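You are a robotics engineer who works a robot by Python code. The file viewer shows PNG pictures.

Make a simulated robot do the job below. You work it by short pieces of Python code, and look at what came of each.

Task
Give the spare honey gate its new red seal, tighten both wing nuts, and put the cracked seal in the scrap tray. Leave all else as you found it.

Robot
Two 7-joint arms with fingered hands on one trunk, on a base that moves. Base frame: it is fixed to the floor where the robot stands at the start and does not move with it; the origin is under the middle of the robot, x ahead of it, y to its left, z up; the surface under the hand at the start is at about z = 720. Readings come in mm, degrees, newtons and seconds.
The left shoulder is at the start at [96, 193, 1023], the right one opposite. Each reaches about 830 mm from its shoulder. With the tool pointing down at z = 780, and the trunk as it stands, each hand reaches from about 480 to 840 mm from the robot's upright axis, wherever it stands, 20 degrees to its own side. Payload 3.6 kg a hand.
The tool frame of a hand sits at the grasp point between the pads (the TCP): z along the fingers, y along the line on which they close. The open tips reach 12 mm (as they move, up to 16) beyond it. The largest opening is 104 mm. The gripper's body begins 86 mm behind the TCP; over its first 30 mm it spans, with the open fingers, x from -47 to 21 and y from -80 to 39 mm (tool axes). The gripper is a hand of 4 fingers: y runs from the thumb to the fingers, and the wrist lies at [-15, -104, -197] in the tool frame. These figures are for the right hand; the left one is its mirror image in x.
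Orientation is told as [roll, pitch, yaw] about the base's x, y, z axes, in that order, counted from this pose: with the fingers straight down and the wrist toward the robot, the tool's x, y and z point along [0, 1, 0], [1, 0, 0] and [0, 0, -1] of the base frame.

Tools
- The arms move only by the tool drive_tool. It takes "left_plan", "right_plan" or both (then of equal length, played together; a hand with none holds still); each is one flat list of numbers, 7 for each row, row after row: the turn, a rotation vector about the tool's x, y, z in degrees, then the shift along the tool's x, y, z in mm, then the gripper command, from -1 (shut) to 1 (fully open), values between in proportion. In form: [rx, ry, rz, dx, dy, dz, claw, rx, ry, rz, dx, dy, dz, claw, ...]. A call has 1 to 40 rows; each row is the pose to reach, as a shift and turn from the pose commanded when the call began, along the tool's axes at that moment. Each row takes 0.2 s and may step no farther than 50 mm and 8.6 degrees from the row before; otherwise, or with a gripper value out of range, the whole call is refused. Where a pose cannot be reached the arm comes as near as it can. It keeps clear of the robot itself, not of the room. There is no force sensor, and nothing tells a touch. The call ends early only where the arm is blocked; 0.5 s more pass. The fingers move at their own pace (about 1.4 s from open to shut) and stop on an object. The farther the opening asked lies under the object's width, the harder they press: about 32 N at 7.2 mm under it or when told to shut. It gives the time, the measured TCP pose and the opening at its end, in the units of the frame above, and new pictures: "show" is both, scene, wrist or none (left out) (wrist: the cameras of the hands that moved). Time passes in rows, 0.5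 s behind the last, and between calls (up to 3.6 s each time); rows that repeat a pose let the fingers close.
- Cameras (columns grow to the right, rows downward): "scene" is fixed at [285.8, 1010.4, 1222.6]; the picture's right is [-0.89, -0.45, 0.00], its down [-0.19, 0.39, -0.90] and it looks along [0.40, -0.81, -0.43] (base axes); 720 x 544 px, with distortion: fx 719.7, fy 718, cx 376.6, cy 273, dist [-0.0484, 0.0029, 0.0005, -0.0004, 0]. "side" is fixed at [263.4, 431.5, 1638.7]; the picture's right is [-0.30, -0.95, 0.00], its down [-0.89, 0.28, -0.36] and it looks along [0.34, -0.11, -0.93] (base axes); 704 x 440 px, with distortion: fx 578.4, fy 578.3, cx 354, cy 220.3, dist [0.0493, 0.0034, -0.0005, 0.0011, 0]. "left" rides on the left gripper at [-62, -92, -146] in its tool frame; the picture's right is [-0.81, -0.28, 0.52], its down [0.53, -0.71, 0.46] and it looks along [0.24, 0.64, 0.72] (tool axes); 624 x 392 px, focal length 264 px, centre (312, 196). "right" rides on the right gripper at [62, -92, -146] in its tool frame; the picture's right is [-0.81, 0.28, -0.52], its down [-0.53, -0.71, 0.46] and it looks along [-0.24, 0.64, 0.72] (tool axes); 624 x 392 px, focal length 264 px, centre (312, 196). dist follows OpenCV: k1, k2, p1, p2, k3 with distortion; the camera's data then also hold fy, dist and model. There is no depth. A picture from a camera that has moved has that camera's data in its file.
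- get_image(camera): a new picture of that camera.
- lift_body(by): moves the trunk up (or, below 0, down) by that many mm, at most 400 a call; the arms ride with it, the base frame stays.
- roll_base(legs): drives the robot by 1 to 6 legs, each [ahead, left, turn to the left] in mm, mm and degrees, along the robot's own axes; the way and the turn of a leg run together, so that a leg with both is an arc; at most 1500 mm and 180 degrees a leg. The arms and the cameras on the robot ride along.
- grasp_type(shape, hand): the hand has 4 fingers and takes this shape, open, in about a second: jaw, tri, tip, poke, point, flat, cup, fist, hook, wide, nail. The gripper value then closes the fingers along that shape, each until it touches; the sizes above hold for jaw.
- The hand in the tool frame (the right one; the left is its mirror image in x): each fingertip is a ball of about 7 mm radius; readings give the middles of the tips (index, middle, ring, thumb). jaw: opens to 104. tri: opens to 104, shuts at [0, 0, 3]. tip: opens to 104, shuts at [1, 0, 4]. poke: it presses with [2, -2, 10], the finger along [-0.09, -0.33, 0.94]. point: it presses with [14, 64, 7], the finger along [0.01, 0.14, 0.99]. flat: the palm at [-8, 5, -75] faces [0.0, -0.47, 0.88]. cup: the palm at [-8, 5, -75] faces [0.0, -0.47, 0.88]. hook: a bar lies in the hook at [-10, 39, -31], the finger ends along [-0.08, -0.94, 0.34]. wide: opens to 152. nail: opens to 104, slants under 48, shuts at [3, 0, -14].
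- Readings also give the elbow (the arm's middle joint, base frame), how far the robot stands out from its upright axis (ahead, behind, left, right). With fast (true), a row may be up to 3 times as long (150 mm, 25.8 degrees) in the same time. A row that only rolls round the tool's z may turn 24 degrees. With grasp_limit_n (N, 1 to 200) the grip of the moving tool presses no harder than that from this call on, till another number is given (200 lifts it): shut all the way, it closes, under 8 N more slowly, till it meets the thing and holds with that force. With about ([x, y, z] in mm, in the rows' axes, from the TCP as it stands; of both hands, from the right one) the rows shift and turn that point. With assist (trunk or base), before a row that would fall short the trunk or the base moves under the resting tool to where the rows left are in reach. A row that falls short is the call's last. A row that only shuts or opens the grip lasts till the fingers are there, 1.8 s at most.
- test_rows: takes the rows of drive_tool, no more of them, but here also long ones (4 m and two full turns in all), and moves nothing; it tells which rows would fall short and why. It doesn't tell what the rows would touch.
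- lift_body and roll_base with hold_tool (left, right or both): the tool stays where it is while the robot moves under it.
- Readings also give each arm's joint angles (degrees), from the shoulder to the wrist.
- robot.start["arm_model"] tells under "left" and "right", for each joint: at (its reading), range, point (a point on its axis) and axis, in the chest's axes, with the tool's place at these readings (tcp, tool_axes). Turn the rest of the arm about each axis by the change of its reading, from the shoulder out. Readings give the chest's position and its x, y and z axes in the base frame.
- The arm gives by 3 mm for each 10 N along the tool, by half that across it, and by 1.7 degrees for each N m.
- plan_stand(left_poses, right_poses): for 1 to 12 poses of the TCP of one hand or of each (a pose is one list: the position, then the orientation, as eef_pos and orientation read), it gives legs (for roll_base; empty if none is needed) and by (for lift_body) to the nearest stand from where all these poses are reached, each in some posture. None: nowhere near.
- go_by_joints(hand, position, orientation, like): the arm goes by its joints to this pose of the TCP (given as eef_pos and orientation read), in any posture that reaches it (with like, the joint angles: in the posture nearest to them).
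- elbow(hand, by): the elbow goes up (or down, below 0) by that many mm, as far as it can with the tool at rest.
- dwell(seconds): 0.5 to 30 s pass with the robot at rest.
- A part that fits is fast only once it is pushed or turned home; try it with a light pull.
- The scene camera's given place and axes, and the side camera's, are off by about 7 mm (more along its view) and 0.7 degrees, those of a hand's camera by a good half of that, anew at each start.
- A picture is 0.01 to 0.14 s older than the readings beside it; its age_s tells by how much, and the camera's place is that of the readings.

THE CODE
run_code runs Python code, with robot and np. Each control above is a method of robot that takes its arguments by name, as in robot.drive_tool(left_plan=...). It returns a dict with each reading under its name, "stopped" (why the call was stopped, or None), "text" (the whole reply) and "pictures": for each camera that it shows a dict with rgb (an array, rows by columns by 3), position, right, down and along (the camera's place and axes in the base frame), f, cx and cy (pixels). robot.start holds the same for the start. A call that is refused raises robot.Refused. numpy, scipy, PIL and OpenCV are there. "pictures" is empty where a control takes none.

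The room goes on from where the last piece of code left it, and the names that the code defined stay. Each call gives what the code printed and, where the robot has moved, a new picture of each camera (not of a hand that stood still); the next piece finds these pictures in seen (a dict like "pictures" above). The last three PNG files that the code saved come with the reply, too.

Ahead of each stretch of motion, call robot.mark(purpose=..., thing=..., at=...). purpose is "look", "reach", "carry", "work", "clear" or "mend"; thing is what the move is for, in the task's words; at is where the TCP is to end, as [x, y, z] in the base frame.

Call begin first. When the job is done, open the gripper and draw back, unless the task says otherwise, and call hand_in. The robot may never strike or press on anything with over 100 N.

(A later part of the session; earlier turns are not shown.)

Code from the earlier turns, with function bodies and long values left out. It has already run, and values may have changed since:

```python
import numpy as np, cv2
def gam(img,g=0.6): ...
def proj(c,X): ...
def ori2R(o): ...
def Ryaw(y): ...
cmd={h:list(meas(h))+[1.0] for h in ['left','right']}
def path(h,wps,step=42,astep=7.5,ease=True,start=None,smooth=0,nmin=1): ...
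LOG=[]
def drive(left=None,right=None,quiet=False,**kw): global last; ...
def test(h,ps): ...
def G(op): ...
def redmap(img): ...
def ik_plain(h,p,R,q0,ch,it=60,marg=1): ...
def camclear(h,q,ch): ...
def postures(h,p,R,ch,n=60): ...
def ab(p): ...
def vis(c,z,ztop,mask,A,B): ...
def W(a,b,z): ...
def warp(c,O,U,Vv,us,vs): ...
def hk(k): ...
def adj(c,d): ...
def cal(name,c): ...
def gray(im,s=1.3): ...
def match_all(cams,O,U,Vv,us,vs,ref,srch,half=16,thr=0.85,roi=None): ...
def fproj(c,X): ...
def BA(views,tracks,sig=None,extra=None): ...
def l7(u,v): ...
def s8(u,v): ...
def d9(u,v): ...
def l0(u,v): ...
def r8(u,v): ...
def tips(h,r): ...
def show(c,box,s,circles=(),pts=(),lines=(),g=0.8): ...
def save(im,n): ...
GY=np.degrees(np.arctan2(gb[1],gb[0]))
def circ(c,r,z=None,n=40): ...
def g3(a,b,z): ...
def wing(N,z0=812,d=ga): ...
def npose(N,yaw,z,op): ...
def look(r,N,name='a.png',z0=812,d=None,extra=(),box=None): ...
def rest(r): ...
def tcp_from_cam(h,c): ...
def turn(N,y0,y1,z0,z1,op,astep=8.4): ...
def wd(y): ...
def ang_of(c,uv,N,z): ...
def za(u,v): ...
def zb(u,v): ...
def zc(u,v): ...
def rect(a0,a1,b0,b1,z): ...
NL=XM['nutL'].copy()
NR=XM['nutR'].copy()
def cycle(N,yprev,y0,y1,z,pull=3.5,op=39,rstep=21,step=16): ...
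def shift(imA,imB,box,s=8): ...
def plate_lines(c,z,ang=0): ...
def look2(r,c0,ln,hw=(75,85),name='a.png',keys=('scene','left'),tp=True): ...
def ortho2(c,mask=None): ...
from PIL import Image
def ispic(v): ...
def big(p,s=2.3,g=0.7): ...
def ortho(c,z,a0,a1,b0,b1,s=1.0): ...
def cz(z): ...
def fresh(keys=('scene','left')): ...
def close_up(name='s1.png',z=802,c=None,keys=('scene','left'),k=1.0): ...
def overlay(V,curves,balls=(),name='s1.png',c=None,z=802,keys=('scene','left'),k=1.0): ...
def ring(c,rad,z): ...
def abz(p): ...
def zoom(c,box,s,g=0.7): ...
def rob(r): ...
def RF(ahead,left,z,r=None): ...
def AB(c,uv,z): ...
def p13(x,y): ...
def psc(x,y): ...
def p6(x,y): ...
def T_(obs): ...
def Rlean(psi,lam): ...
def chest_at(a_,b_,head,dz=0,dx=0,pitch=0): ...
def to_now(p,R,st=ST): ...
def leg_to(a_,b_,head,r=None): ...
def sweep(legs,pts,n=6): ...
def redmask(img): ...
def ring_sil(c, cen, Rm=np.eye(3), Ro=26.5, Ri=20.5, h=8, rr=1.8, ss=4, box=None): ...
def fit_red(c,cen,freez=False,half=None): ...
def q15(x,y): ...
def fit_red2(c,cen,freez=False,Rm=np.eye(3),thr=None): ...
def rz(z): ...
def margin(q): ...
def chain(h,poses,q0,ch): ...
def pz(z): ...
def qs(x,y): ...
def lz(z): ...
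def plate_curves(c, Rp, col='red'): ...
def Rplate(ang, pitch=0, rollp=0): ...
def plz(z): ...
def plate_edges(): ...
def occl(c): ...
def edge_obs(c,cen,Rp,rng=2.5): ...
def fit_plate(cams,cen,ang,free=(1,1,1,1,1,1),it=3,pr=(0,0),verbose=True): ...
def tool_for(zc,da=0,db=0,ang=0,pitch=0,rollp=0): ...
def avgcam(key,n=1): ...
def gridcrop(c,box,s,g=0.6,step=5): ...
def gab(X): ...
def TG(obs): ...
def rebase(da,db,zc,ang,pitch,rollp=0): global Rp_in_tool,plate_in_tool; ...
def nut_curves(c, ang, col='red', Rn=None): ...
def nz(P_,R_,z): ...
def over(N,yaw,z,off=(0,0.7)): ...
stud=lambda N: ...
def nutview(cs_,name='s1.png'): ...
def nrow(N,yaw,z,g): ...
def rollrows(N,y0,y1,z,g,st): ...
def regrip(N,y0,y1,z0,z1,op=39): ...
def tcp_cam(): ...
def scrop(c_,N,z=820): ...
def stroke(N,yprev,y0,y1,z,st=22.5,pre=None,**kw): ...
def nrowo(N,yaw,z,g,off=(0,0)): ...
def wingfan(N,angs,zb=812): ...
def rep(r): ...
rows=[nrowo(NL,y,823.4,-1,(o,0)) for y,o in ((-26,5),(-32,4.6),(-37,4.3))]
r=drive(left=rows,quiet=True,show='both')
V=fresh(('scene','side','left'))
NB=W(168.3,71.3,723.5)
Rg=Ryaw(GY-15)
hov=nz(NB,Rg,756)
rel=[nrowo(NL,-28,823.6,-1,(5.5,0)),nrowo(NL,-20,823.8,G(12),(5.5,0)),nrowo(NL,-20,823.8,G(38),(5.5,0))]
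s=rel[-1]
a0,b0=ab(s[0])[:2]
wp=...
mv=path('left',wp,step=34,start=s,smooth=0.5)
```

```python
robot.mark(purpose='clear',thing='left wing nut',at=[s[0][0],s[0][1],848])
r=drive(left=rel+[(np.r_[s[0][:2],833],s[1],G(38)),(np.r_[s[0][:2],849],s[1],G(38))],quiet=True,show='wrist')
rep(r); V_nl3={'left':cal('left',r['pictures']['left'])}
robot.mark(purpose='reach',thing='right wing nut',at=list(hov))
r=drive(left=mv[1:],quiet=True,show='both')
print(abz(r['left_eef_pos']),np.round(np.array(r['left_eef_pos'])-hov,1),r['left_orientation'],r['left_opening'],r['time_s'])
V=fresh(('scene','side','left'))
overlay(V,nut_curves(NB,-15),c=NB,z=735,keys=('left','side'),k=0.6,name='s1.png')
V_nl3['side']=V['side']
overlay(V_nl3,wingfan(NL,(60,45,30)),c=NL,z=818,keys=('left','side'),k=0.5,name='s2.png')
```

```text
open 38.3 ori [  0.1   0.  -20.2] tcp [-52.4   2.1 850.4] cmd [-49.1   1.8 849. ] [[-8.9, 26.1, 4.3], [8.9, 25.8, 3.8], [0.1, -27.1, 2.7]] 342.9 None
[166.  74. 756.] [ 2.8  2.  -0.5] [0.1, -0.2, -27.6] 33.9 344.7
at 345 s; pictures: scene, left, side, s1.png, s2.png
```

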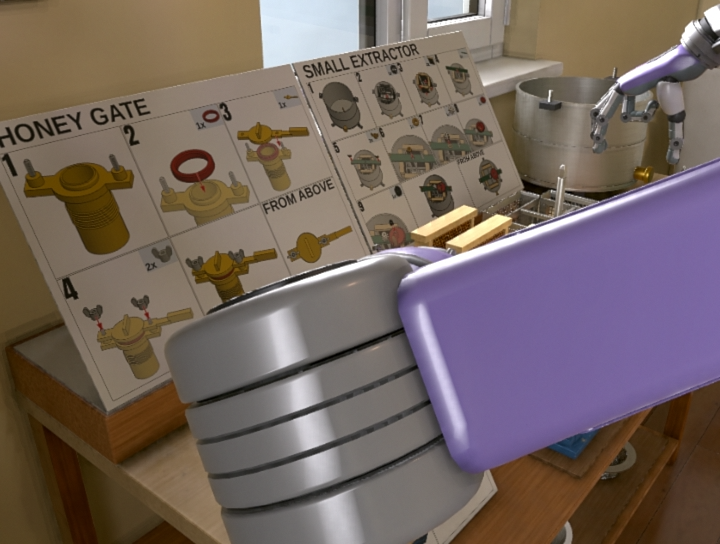

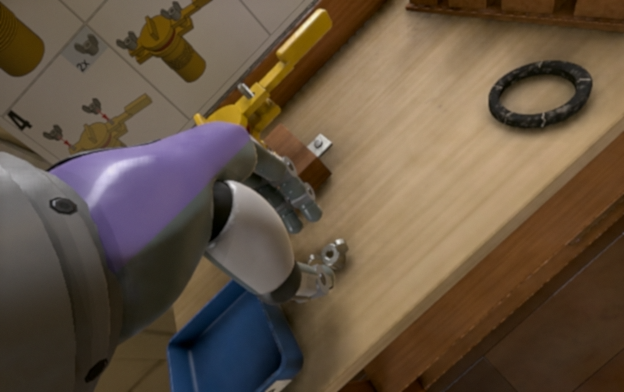

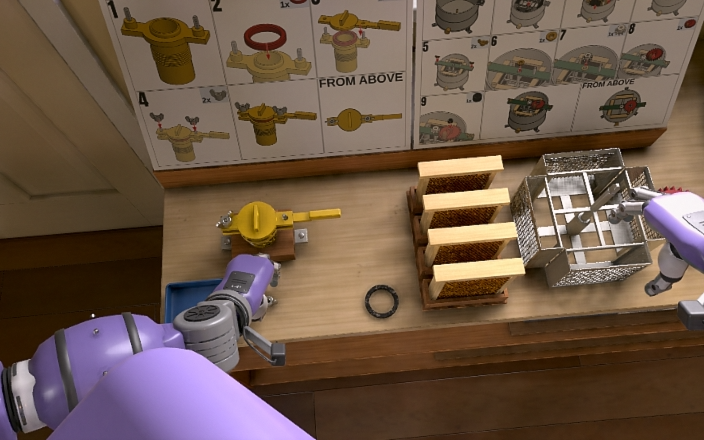

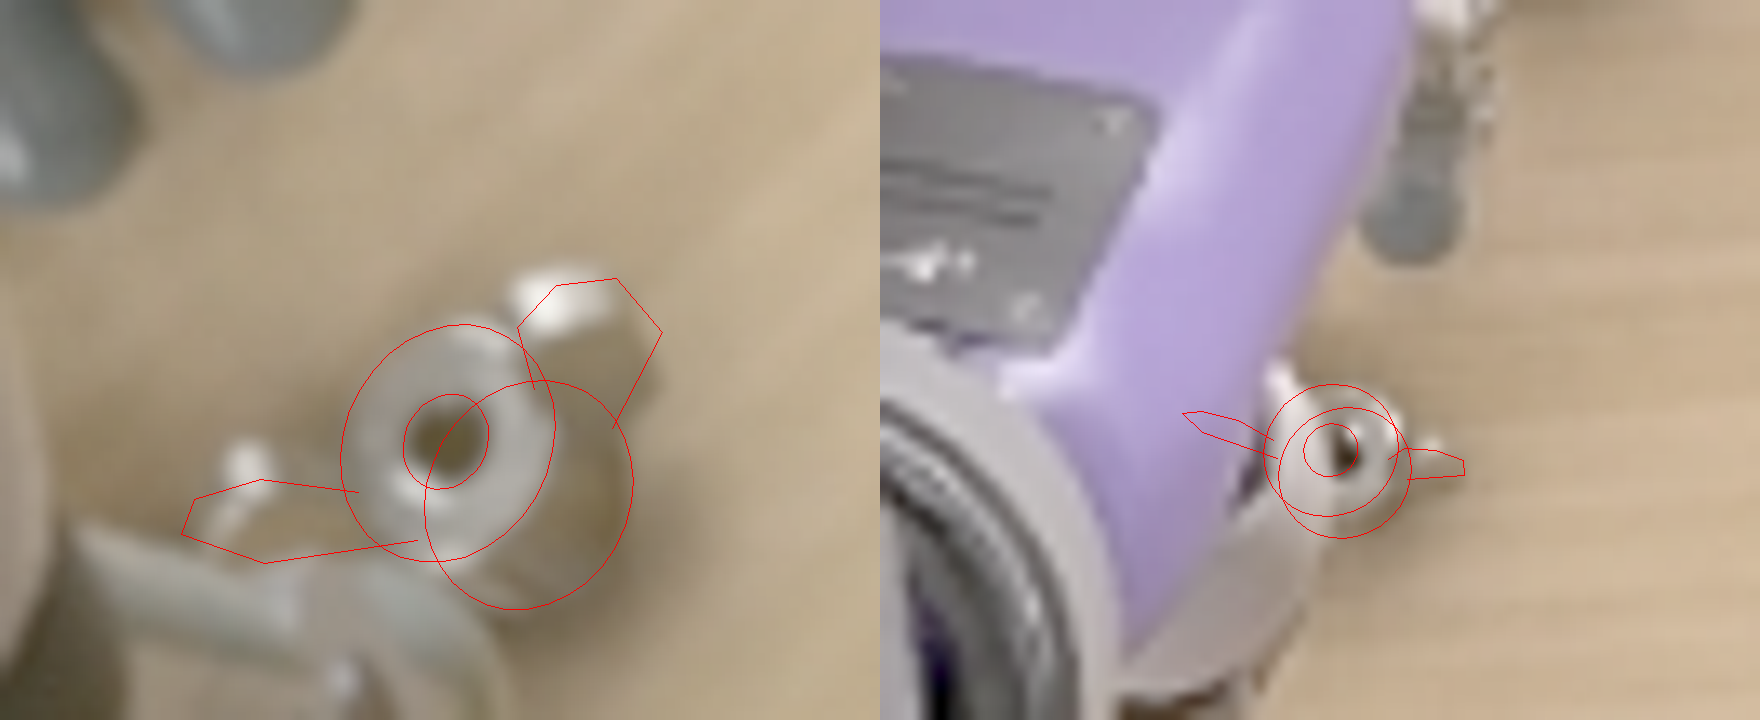

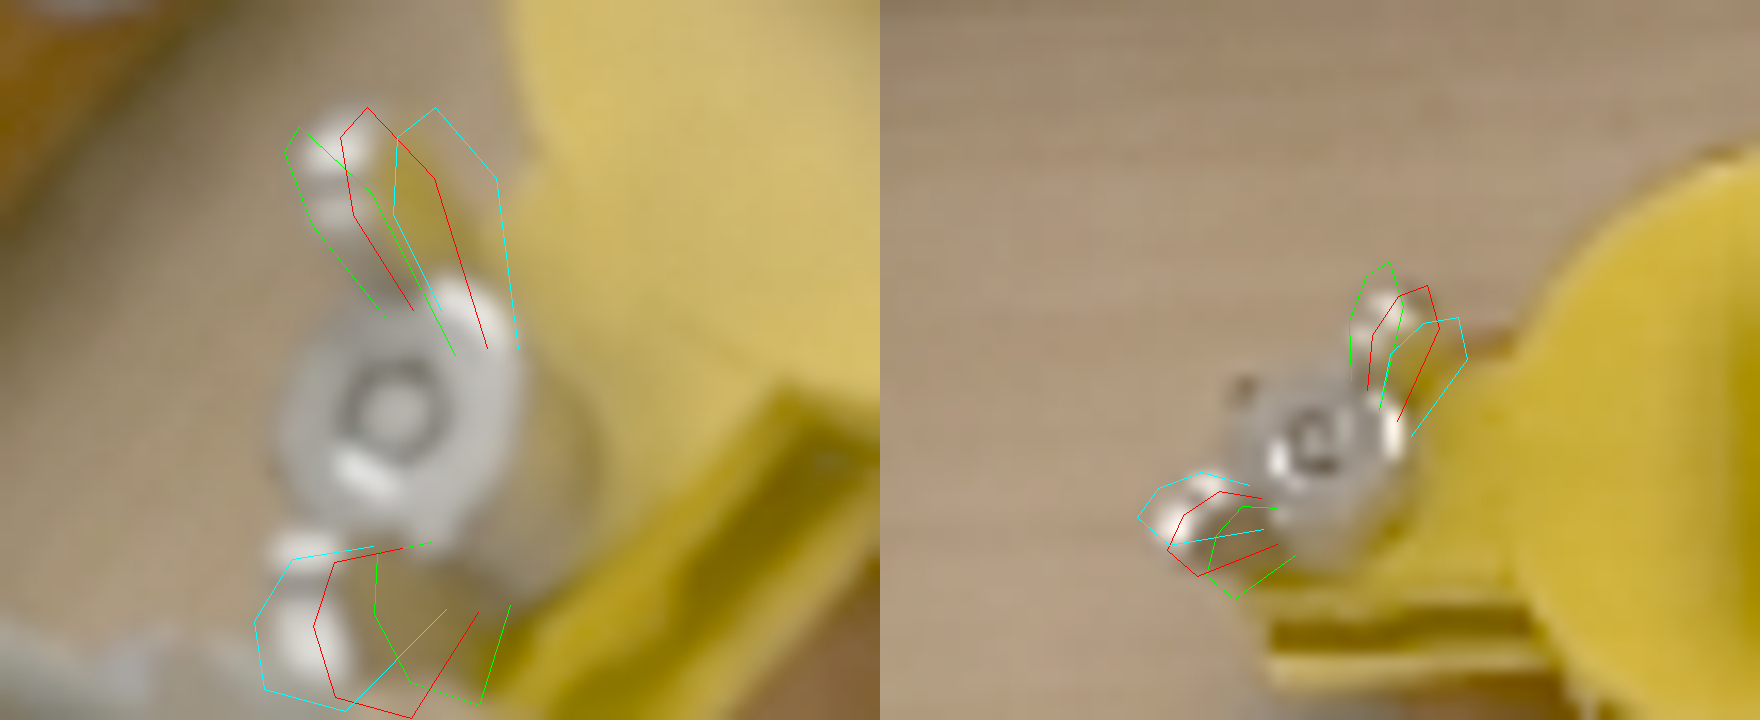

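```python
cmd['left'][0]=np.array(r['left_eef_pos'],float)
gp=nz(NB,Rg,735.2)
robot.mark(purpose='reach',thing='right wing nut',at=list(gp))
rows=[(nz(NB,Rg,747),Rg,G(31)),(nz(NB,Rg,738.5),Rg,G(29)),(gp,Rg,G(28)),(gp,Rg,-1)]
r=drive(left=rows,quiet=True,show='wrist',grasp_limit_n=12)
rep(r)
V=fresh(('side','left'))
overlay(V,nut_curves(NB,-15),c=NB,z=735,keys=('left','side'),k=0.6,name='s1.png')
print(np.round(np.array(r['left_eef_pos'])-gp,1))
```

```text
open 8.9 ori [  0.   -0.2 -15.2] tcp [   3.7 -107.   734.7] cmd [   2.9 -106.9  735.2] [[-9.0, 8.5, 4.2], [8.6, 11.1, 2.8], [0.3, -12.8, 3.0]] 346.8 None
[-0.2 -0.7 -0.5]
at 347 s; pictures: scene, left, side, s1.png
```

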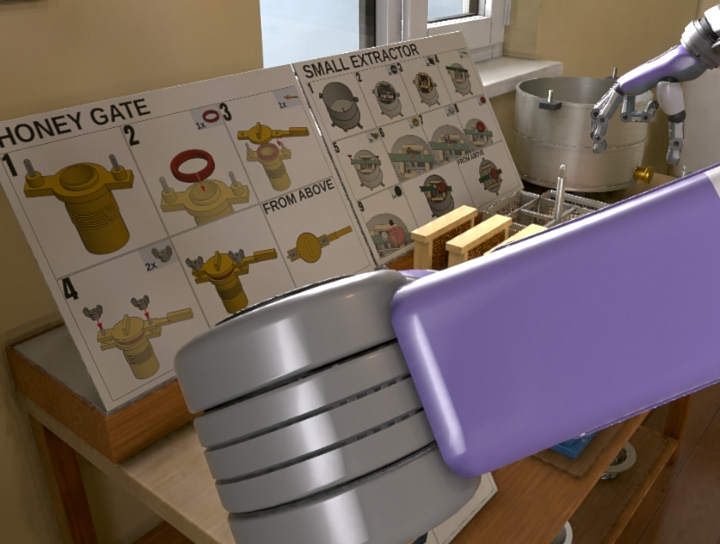

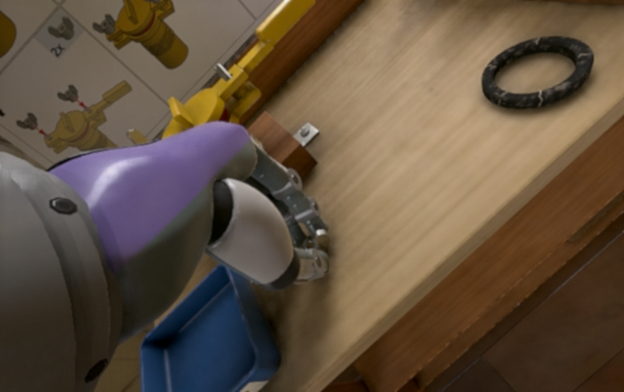

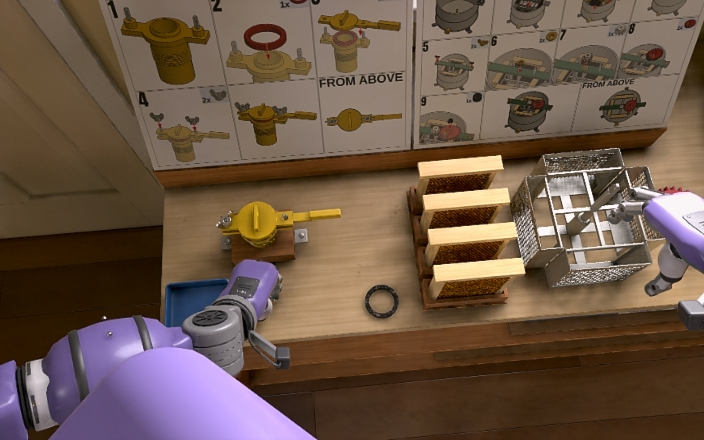

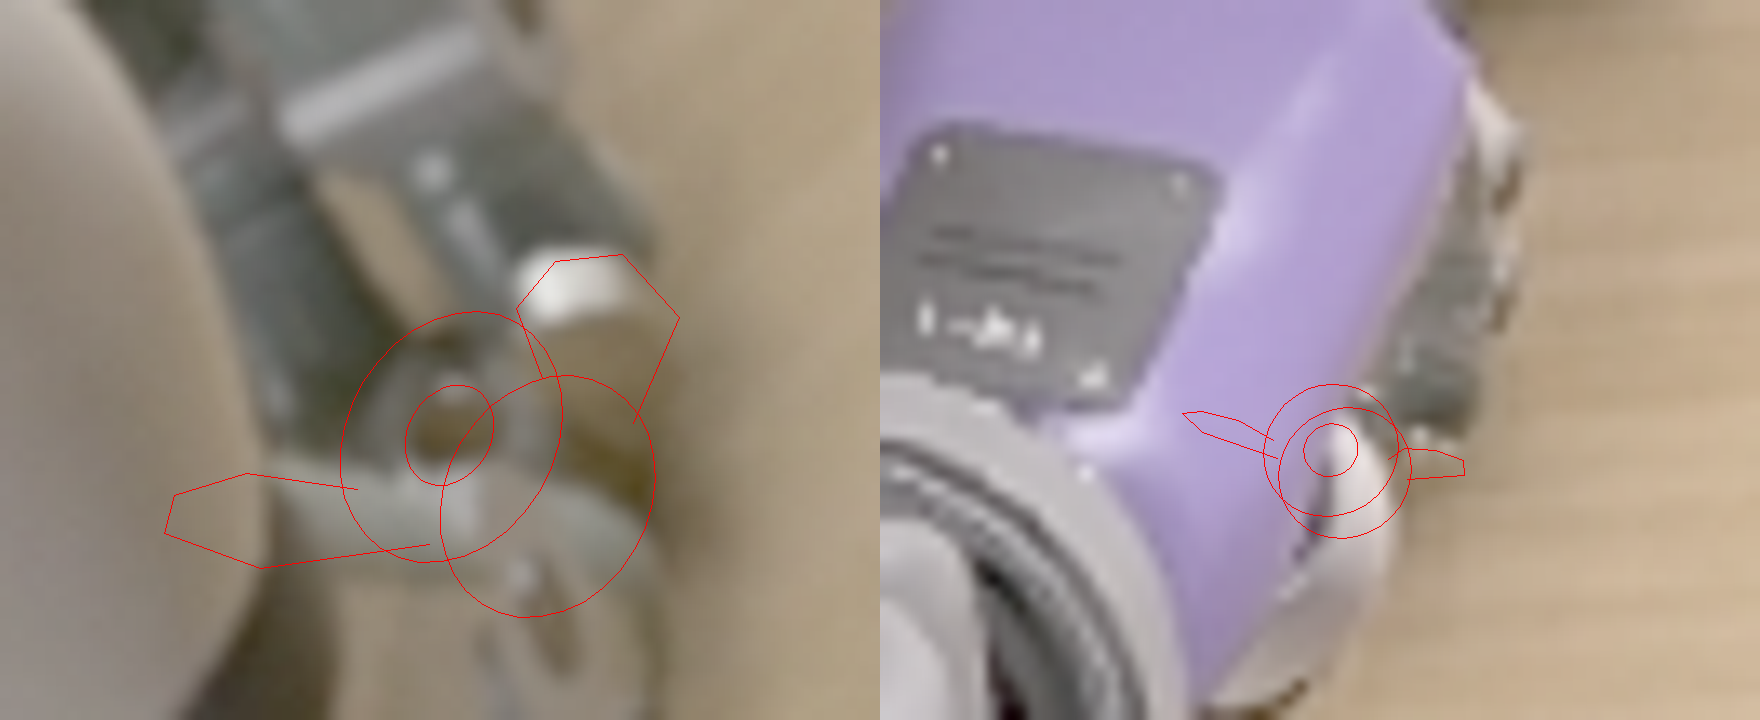

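```python
Pm=np.array(r['left_eef_pos']); Rm=ori2R(r['left_orientation'])
nut_t=Rm.T@(NB-Pm); print('nut bottom in tool',nut_t.round(2))
cmd['left'][0]=Pm.copy()
Y0=55
offN=(-nut_t[0],-nut_t[1])
hv,Rh=over(NR,Y0,840.0,offN)
aR,bR=ab(NR)[:2]
wp=[(np.r_[Pm[:2],760],Ryaw(GY-15),-1),(W(180,95,835),Ryaw(GY+15),-1),(W(aR-3,bR-25,853),Ryaw(GY+45),-1),(np.r_[hv[:2],850],Rh,-1),(hv,Rh,-1)]
mv=path('left',wp,step=34,astep=8,smooth=0.6)
for p in mv: print(np.round(abz(p[0]),1))
print(test('left',mv))
print(test('left',mv+rollrows(NR,Y0,-125,826,-1,22)))
print(test('left',mv+rollrows(NR,Y0,-113,826,-1,22)+rollrows(NR,-113,70,826,-1,23)))
```

```text
nut bottom in tool [ 0.7 -1.1 11.2]
[169.  72. 751.]
[171.  77. 776.]
[174.  83. 796.]
[177.  89. 816.]
[181.  98. 834.]
[188. 113. 840.]
[195. 128. 845.]
[202. 145. 850.]
[207. 163. 852.]
[209. 178. 848.]
[209. 180. 840.]
every row is in reach
every row is in reach
every row is in reach
at 347 s; pictures: scene, side
```

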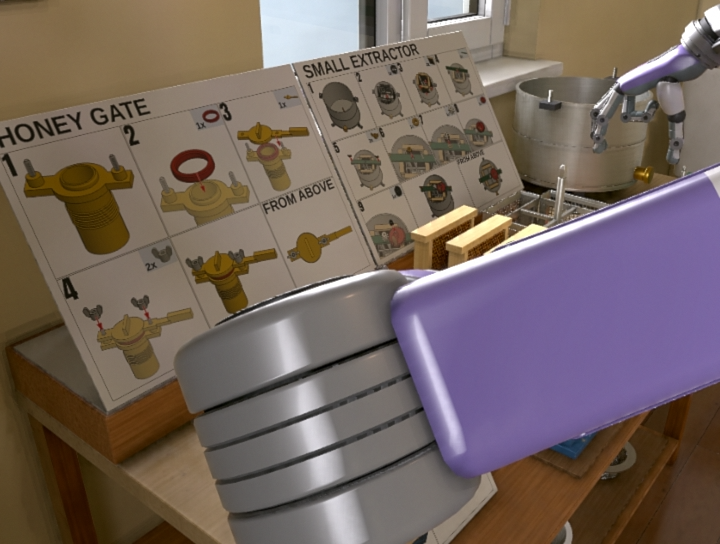

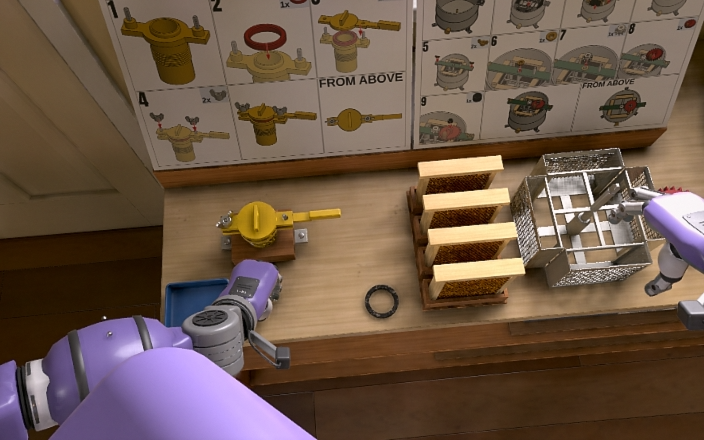

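```python
robot.mark(purpose='carry',thing='right wing nut',at=list(hv))
r=drive(left=[(np.r_[Pm[:2],740],Ryaw(GY-15),-1)]+mv,quiet=True,show='both')
rep(r)
V=fresh(('scene','side','left'))
Pm=np.array(r['left_eef_pos']); Rm=ori2R(r['left_orientation'])
nb=Pm+Rm@nut_t; print('nut bottom',gab(nb),'stud',gab(np.r_[NR[:2],824]))
overlay(V,nut_curves(nb,Y0)+stud(NR),c=NR,z=826,keys=('left','scene'),k=0.6,name='s1.png')
overlay(V,[],c=NR,z=826,keys=('left','scene'),k=0.6,name='s2.png')
```

```text
open 7.9 ori [ 0.2  0.1 55.1] tcp [ 45.    1.  841.3] cmd [ 43.4   1.3 840. ] [[-8.8, 8.0, 3.6], [9.4, 11.7, 4.2], [-0.9, -10.6, 2.6]] 349.7 None
nut bottom [ 45.5  -0.3 830.1] stud [ 44.    0.1 824. ]
at 350 s; pictures: scene, left, side, s1.png, s2.png
```

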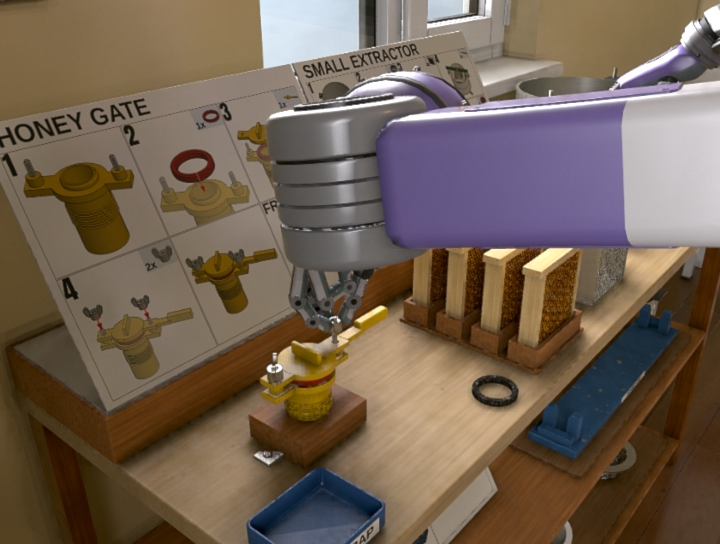

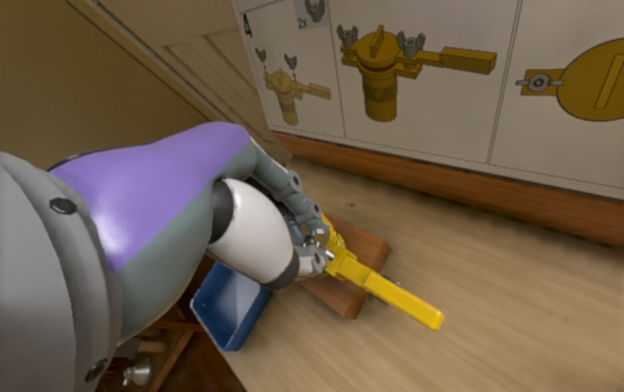

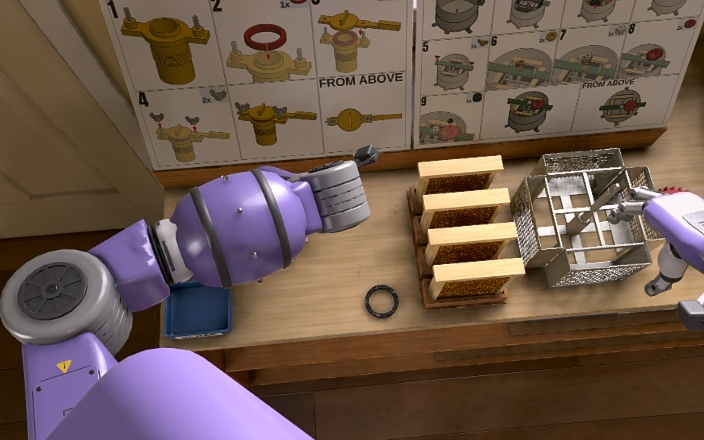

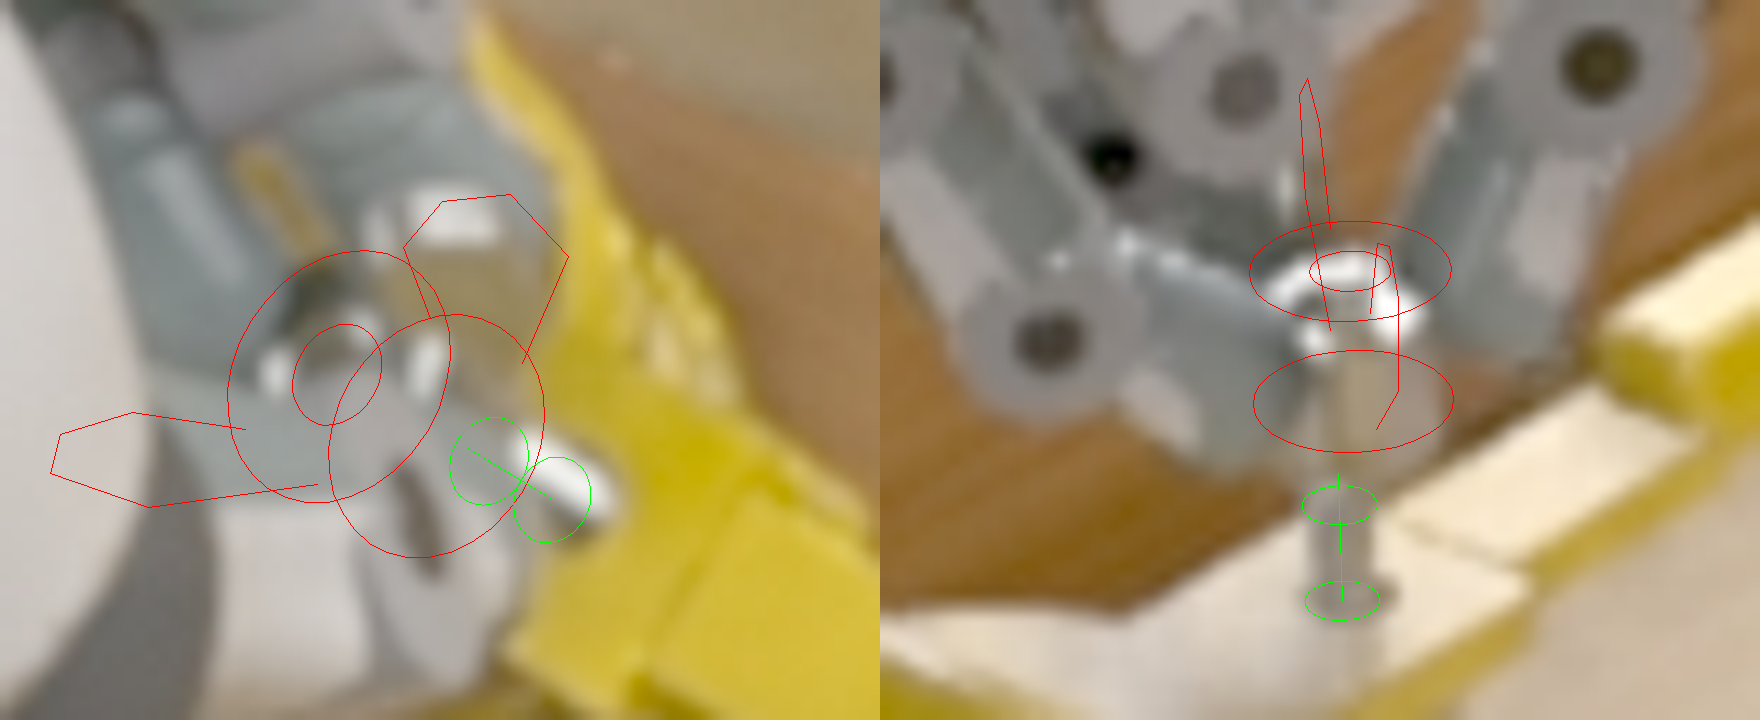

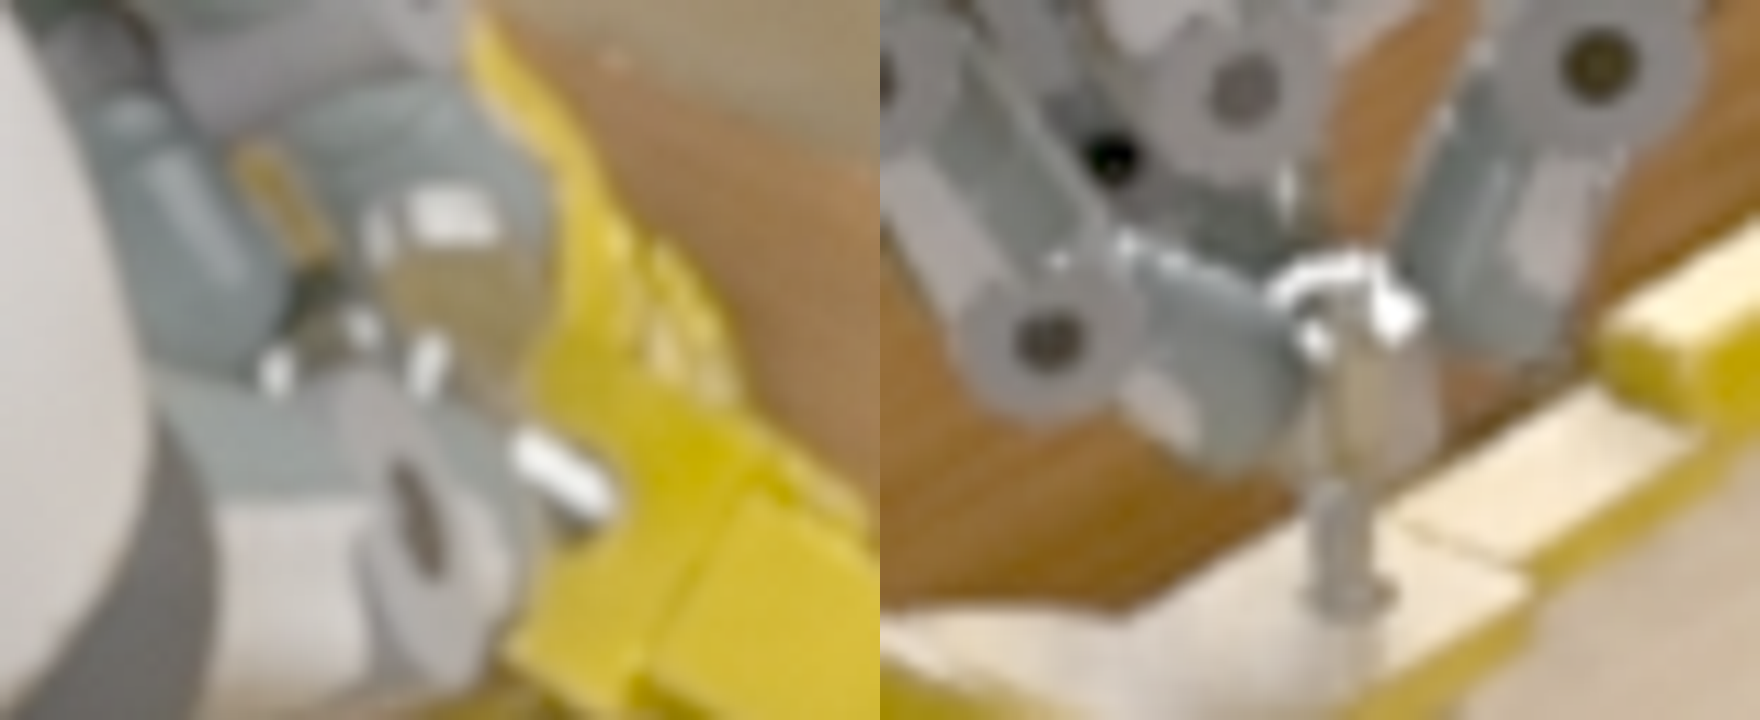

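```python
pk=[r_ for r_ in LOG if abs(r_['time_s']-346.8)<0.05][0]
def crop2(rgb,box,s): return np.array(Image.fromarray(gam(rgb,0.6)).crop(box).resize(((box[2]-box[0])*s,(box[3]-box[1])*s),Image.BICUBIC))
Image.fromarray(np.hstack([np.array(gridcrop(cal('left',pk['pictures']['left']),(292,218,342,268),16)),np.array(gridcrop(V['left'],(292,218,342,268),16))])).save('s1.png')
Image.fromarray(np.array(gridcrop(V['scene'],(315,305,360,352),20))).save('s2.png')
print(proj(V['scene'],np.r_[NR[:2],824]),proj(V['scene'],np.r_[NR[:2],812]),proj(V['scene'],nb),proj(V['scene'],nb+[0,0,12]))
print(proj(V['left'],np.r_[NR[:2],824]),proj(V['left'],np.r_[NR[:2],812]),proj(V['left'],nb),proj(V['left'],nb+[0,0,12]))
```

```text
[[333.9 332. ]] [[334.2 341.6]] [[335.  326.6]] [[334.8 316.8]]
[[320.9 251.2]] [[328.4 255.8]] [[318. 250.]] [[309.4 244.7]]
at 350 s; pictures: s1.png, s2.png
```

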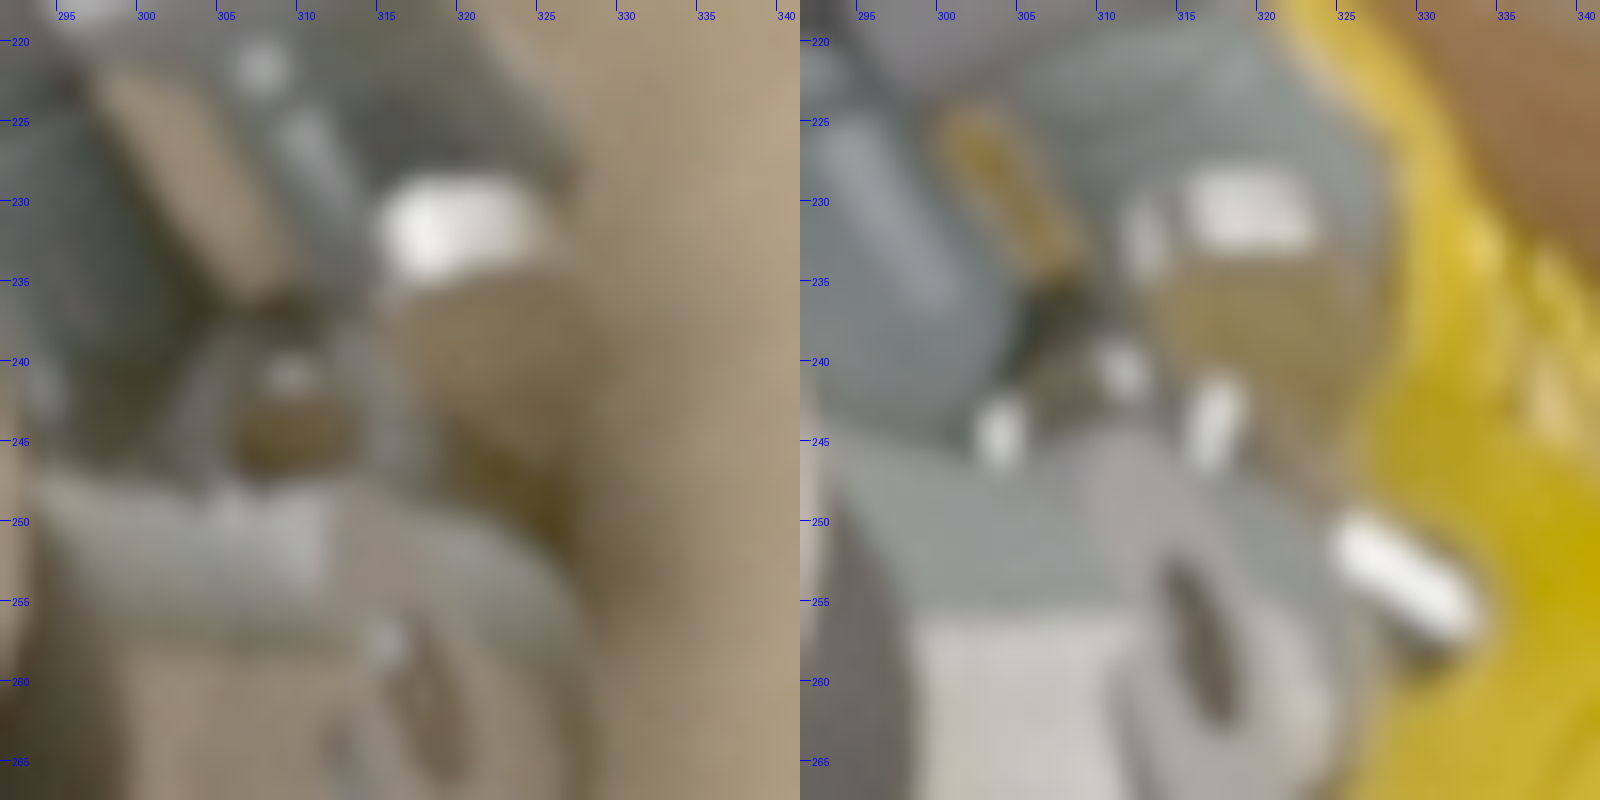

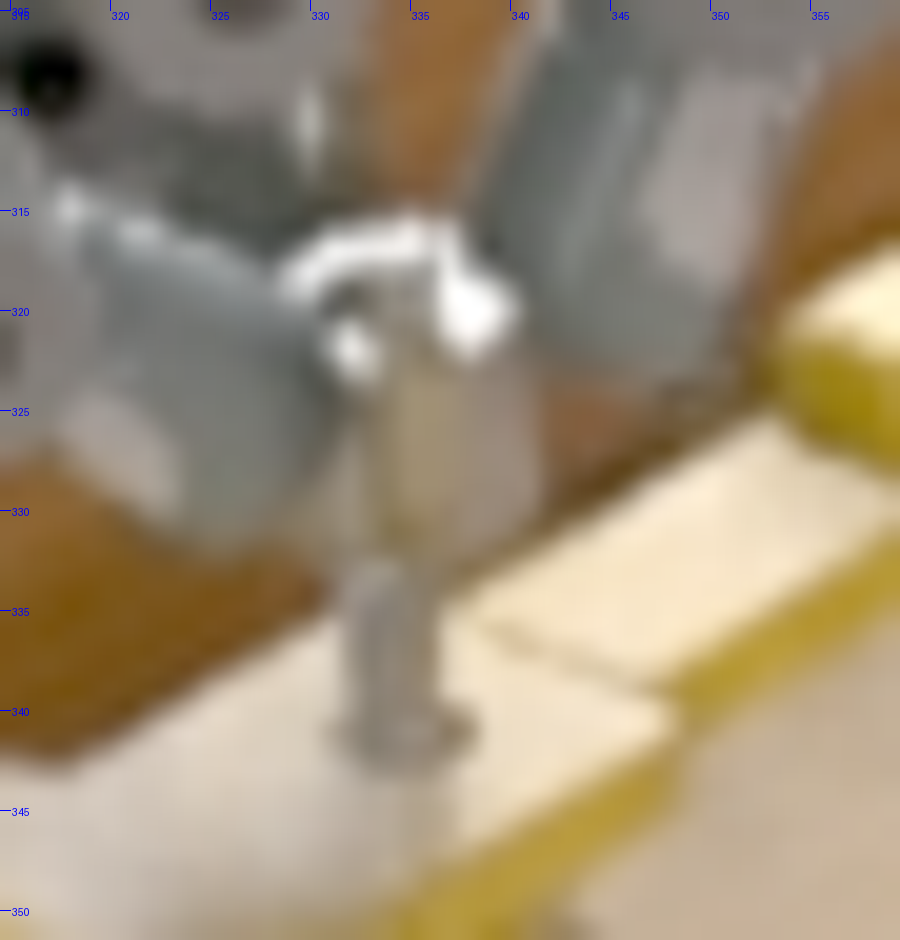

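```python
from scipy.optimize import least_squares
P_=lambda c,X:np.array(proj(c,np.array(X,float))).ravel()
sb=np.r_[NR[:2],812.]
def solve(obs):
    def f(x):
        e=[]
        for k,dz,uv,uv0 in obs:
            e+=list((P_(V[k],sb+x+[0,0,dz])-P_(V[k],sb))-(np.array(uv)-np.array(uv0)))
        return e
    s_=least_squares(f,[0,0,18.]); return s_.x,np.round(s_.fun,2)
for obs in ([('scene',12,(333.8,319.2),(334.2,341.6)),('left',12,(308.5,242.8),(329.8,255.5))],
            [('scene',12,(333.8,319.2),(334.2,341.6)),('left',12,(308.8,243.5),(329.3,255.5))],
            [('scene',12,(334,318.5),(334.2,341.0)),('scene',0,(334.6,329),(334.2,341.0)),('left',12,(308.8,243.5),(329.3,255.0))]):
    x,e=solve(obs); print(np.round(gab(sb+x)-gab(sb),2),x[2]+812,e)
print(gab(nb)-gab(sb))
Image.fromarray(np.array(gridcrop(V['left'],(298,232,340,266),24))).save('s1.png')
```

```text
[-1.4 -0.5 17. ] 829.034000579802 [-0.8 -0.3  0.1  0.5]
[-0.9 -0.5 16.6] 828.6388712375963 [-0.4 -0.2  0.   0.3]
[-0.8 -0.9 16.4] 828.3848565461575 [-0.2  0.2 -0.6 -0.5  0.1  0.6]
[ 1.5 -0.4 18.1]
at 350 s; pictures: s1.png
```

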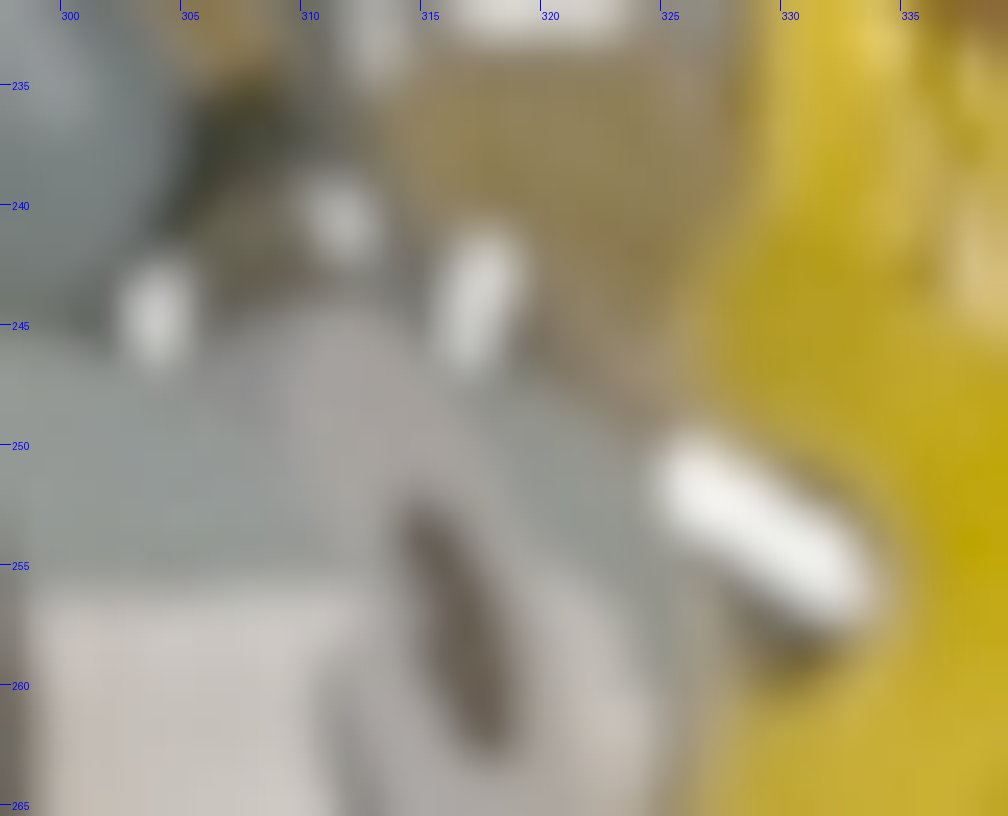

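```python
ga=(NR[:2]-NL[:2])/np.linalg.norm(NR[:2]-NL[:2]); gb=np.array([-ga[1],ga[0]])
pxy=hv[:2]+0.9*ga+0.4*gb
robot.mark(purpose='carry',thing='right wing nut',at=[pxy[0],pxy[1],826.6])
rows=[(np.r_[pxy,z],Rh,-1) for z in (838.5,836,833.5,831,828.5,826.6)]
r=drive(left=rows,quiet=True,show='both')
rep(r)
V=fresh(('scene','side','left'))
overlay(V,nut_curves(np.r_[NR[:2],815.7],Y0),c=NR,z=822,keys=('left','scene'),k=0.6,name='s1.png')
Image.fromarray(np.array(gridcrop(V['scene'],(315,305,360,352),20))).save('s2.png')
```

```text
Traceback (most recent call last):
  File "code180", line 6, in <module>
    rep(r)
    ~~~^^^
  File "code168", line 7, in rep
    def rep(r): print('open',r['left_opening'],'ori',np.round(np.array(r['left_orientation'])-[0,0,GY],1),'tcp',gab(r['left_eef_pos']),'cmd',gab(cmd['left'][0]),[r['left_fingertips'][i] for i in (0,1,3)],r['time_s'],r['stopped'])
                                                                                                                ~~~^^^^^^^^^^^^^^^^^^^
  File "code143", line 2, in gab
    def gab(X): d=np.array(X).ravel()-np.array([GC[0],GC[1],0]); return np.round([d@ga,d@gb,d[2]],1)
                                                                                  ~^~~
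ValueError: matmul: Input operand 1 has a mismatch in its core dimension 0, with gufunc signature (n?,k),(k,m?)->(n?,m?) (size 2 is different from 3)
at 351 s; pictures: scene, left, side
```

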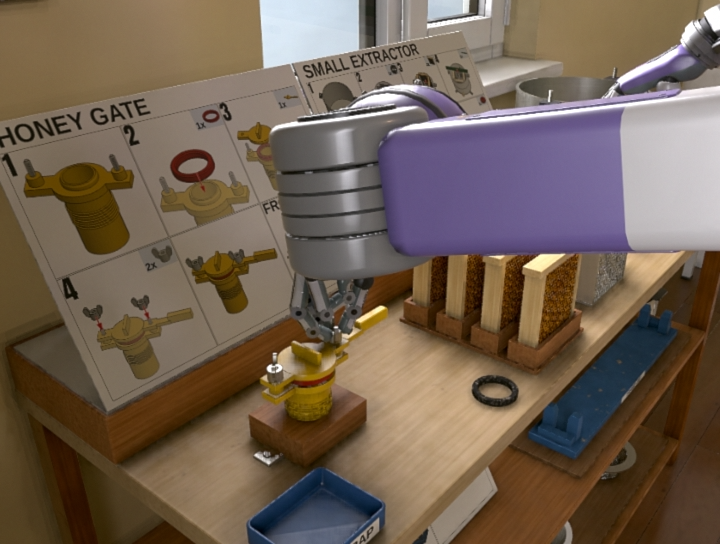

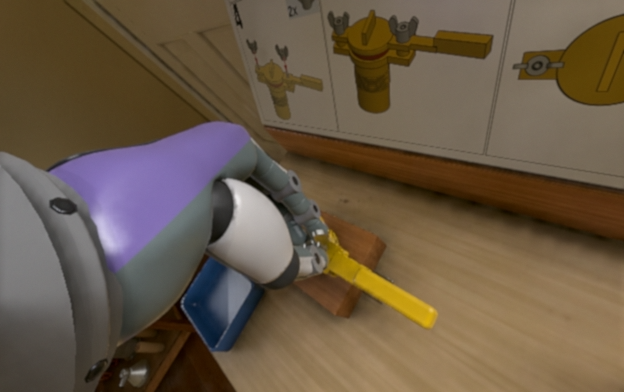

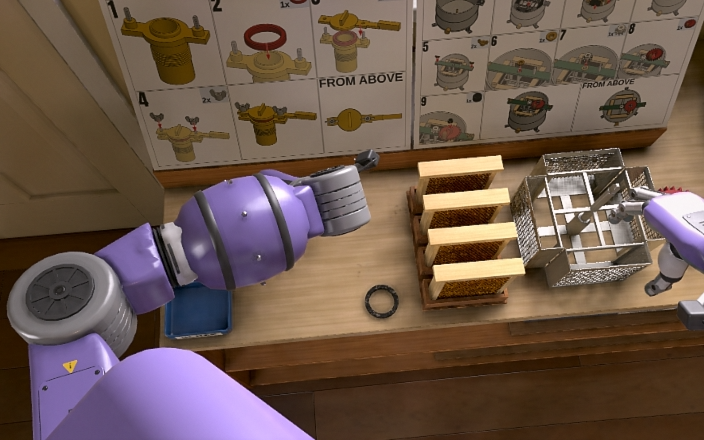

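```python
ga=np.r_[ga[:2],0.]; gb=np.r_[gb[:2],0.]
rep(r)
V=fresh(('scene','side','left'))
overlay(V,nut_curves(np.r_[NR[:2],815.7],Y0),c=NR,z=822,keys=('left','scene'),k=0.6,name='s1.png')
Image.fromarray(np.array(gridcrop(V['scene'],(315,305,360,352),20))).save('s2.png')
```

```text
open 7.7 ori [ 0.2  0.1 55. ] tcp [ 45.6   1.1 827.3] cmd [ 44.3   1.6 826.6] [[-7.8, 7.6, 4.4], [9.4, 11.7, 4.2], [-0.9, -10.6, 2.6]] 351.0 None
at 351 s; pictures: s1.png, s2.png
```

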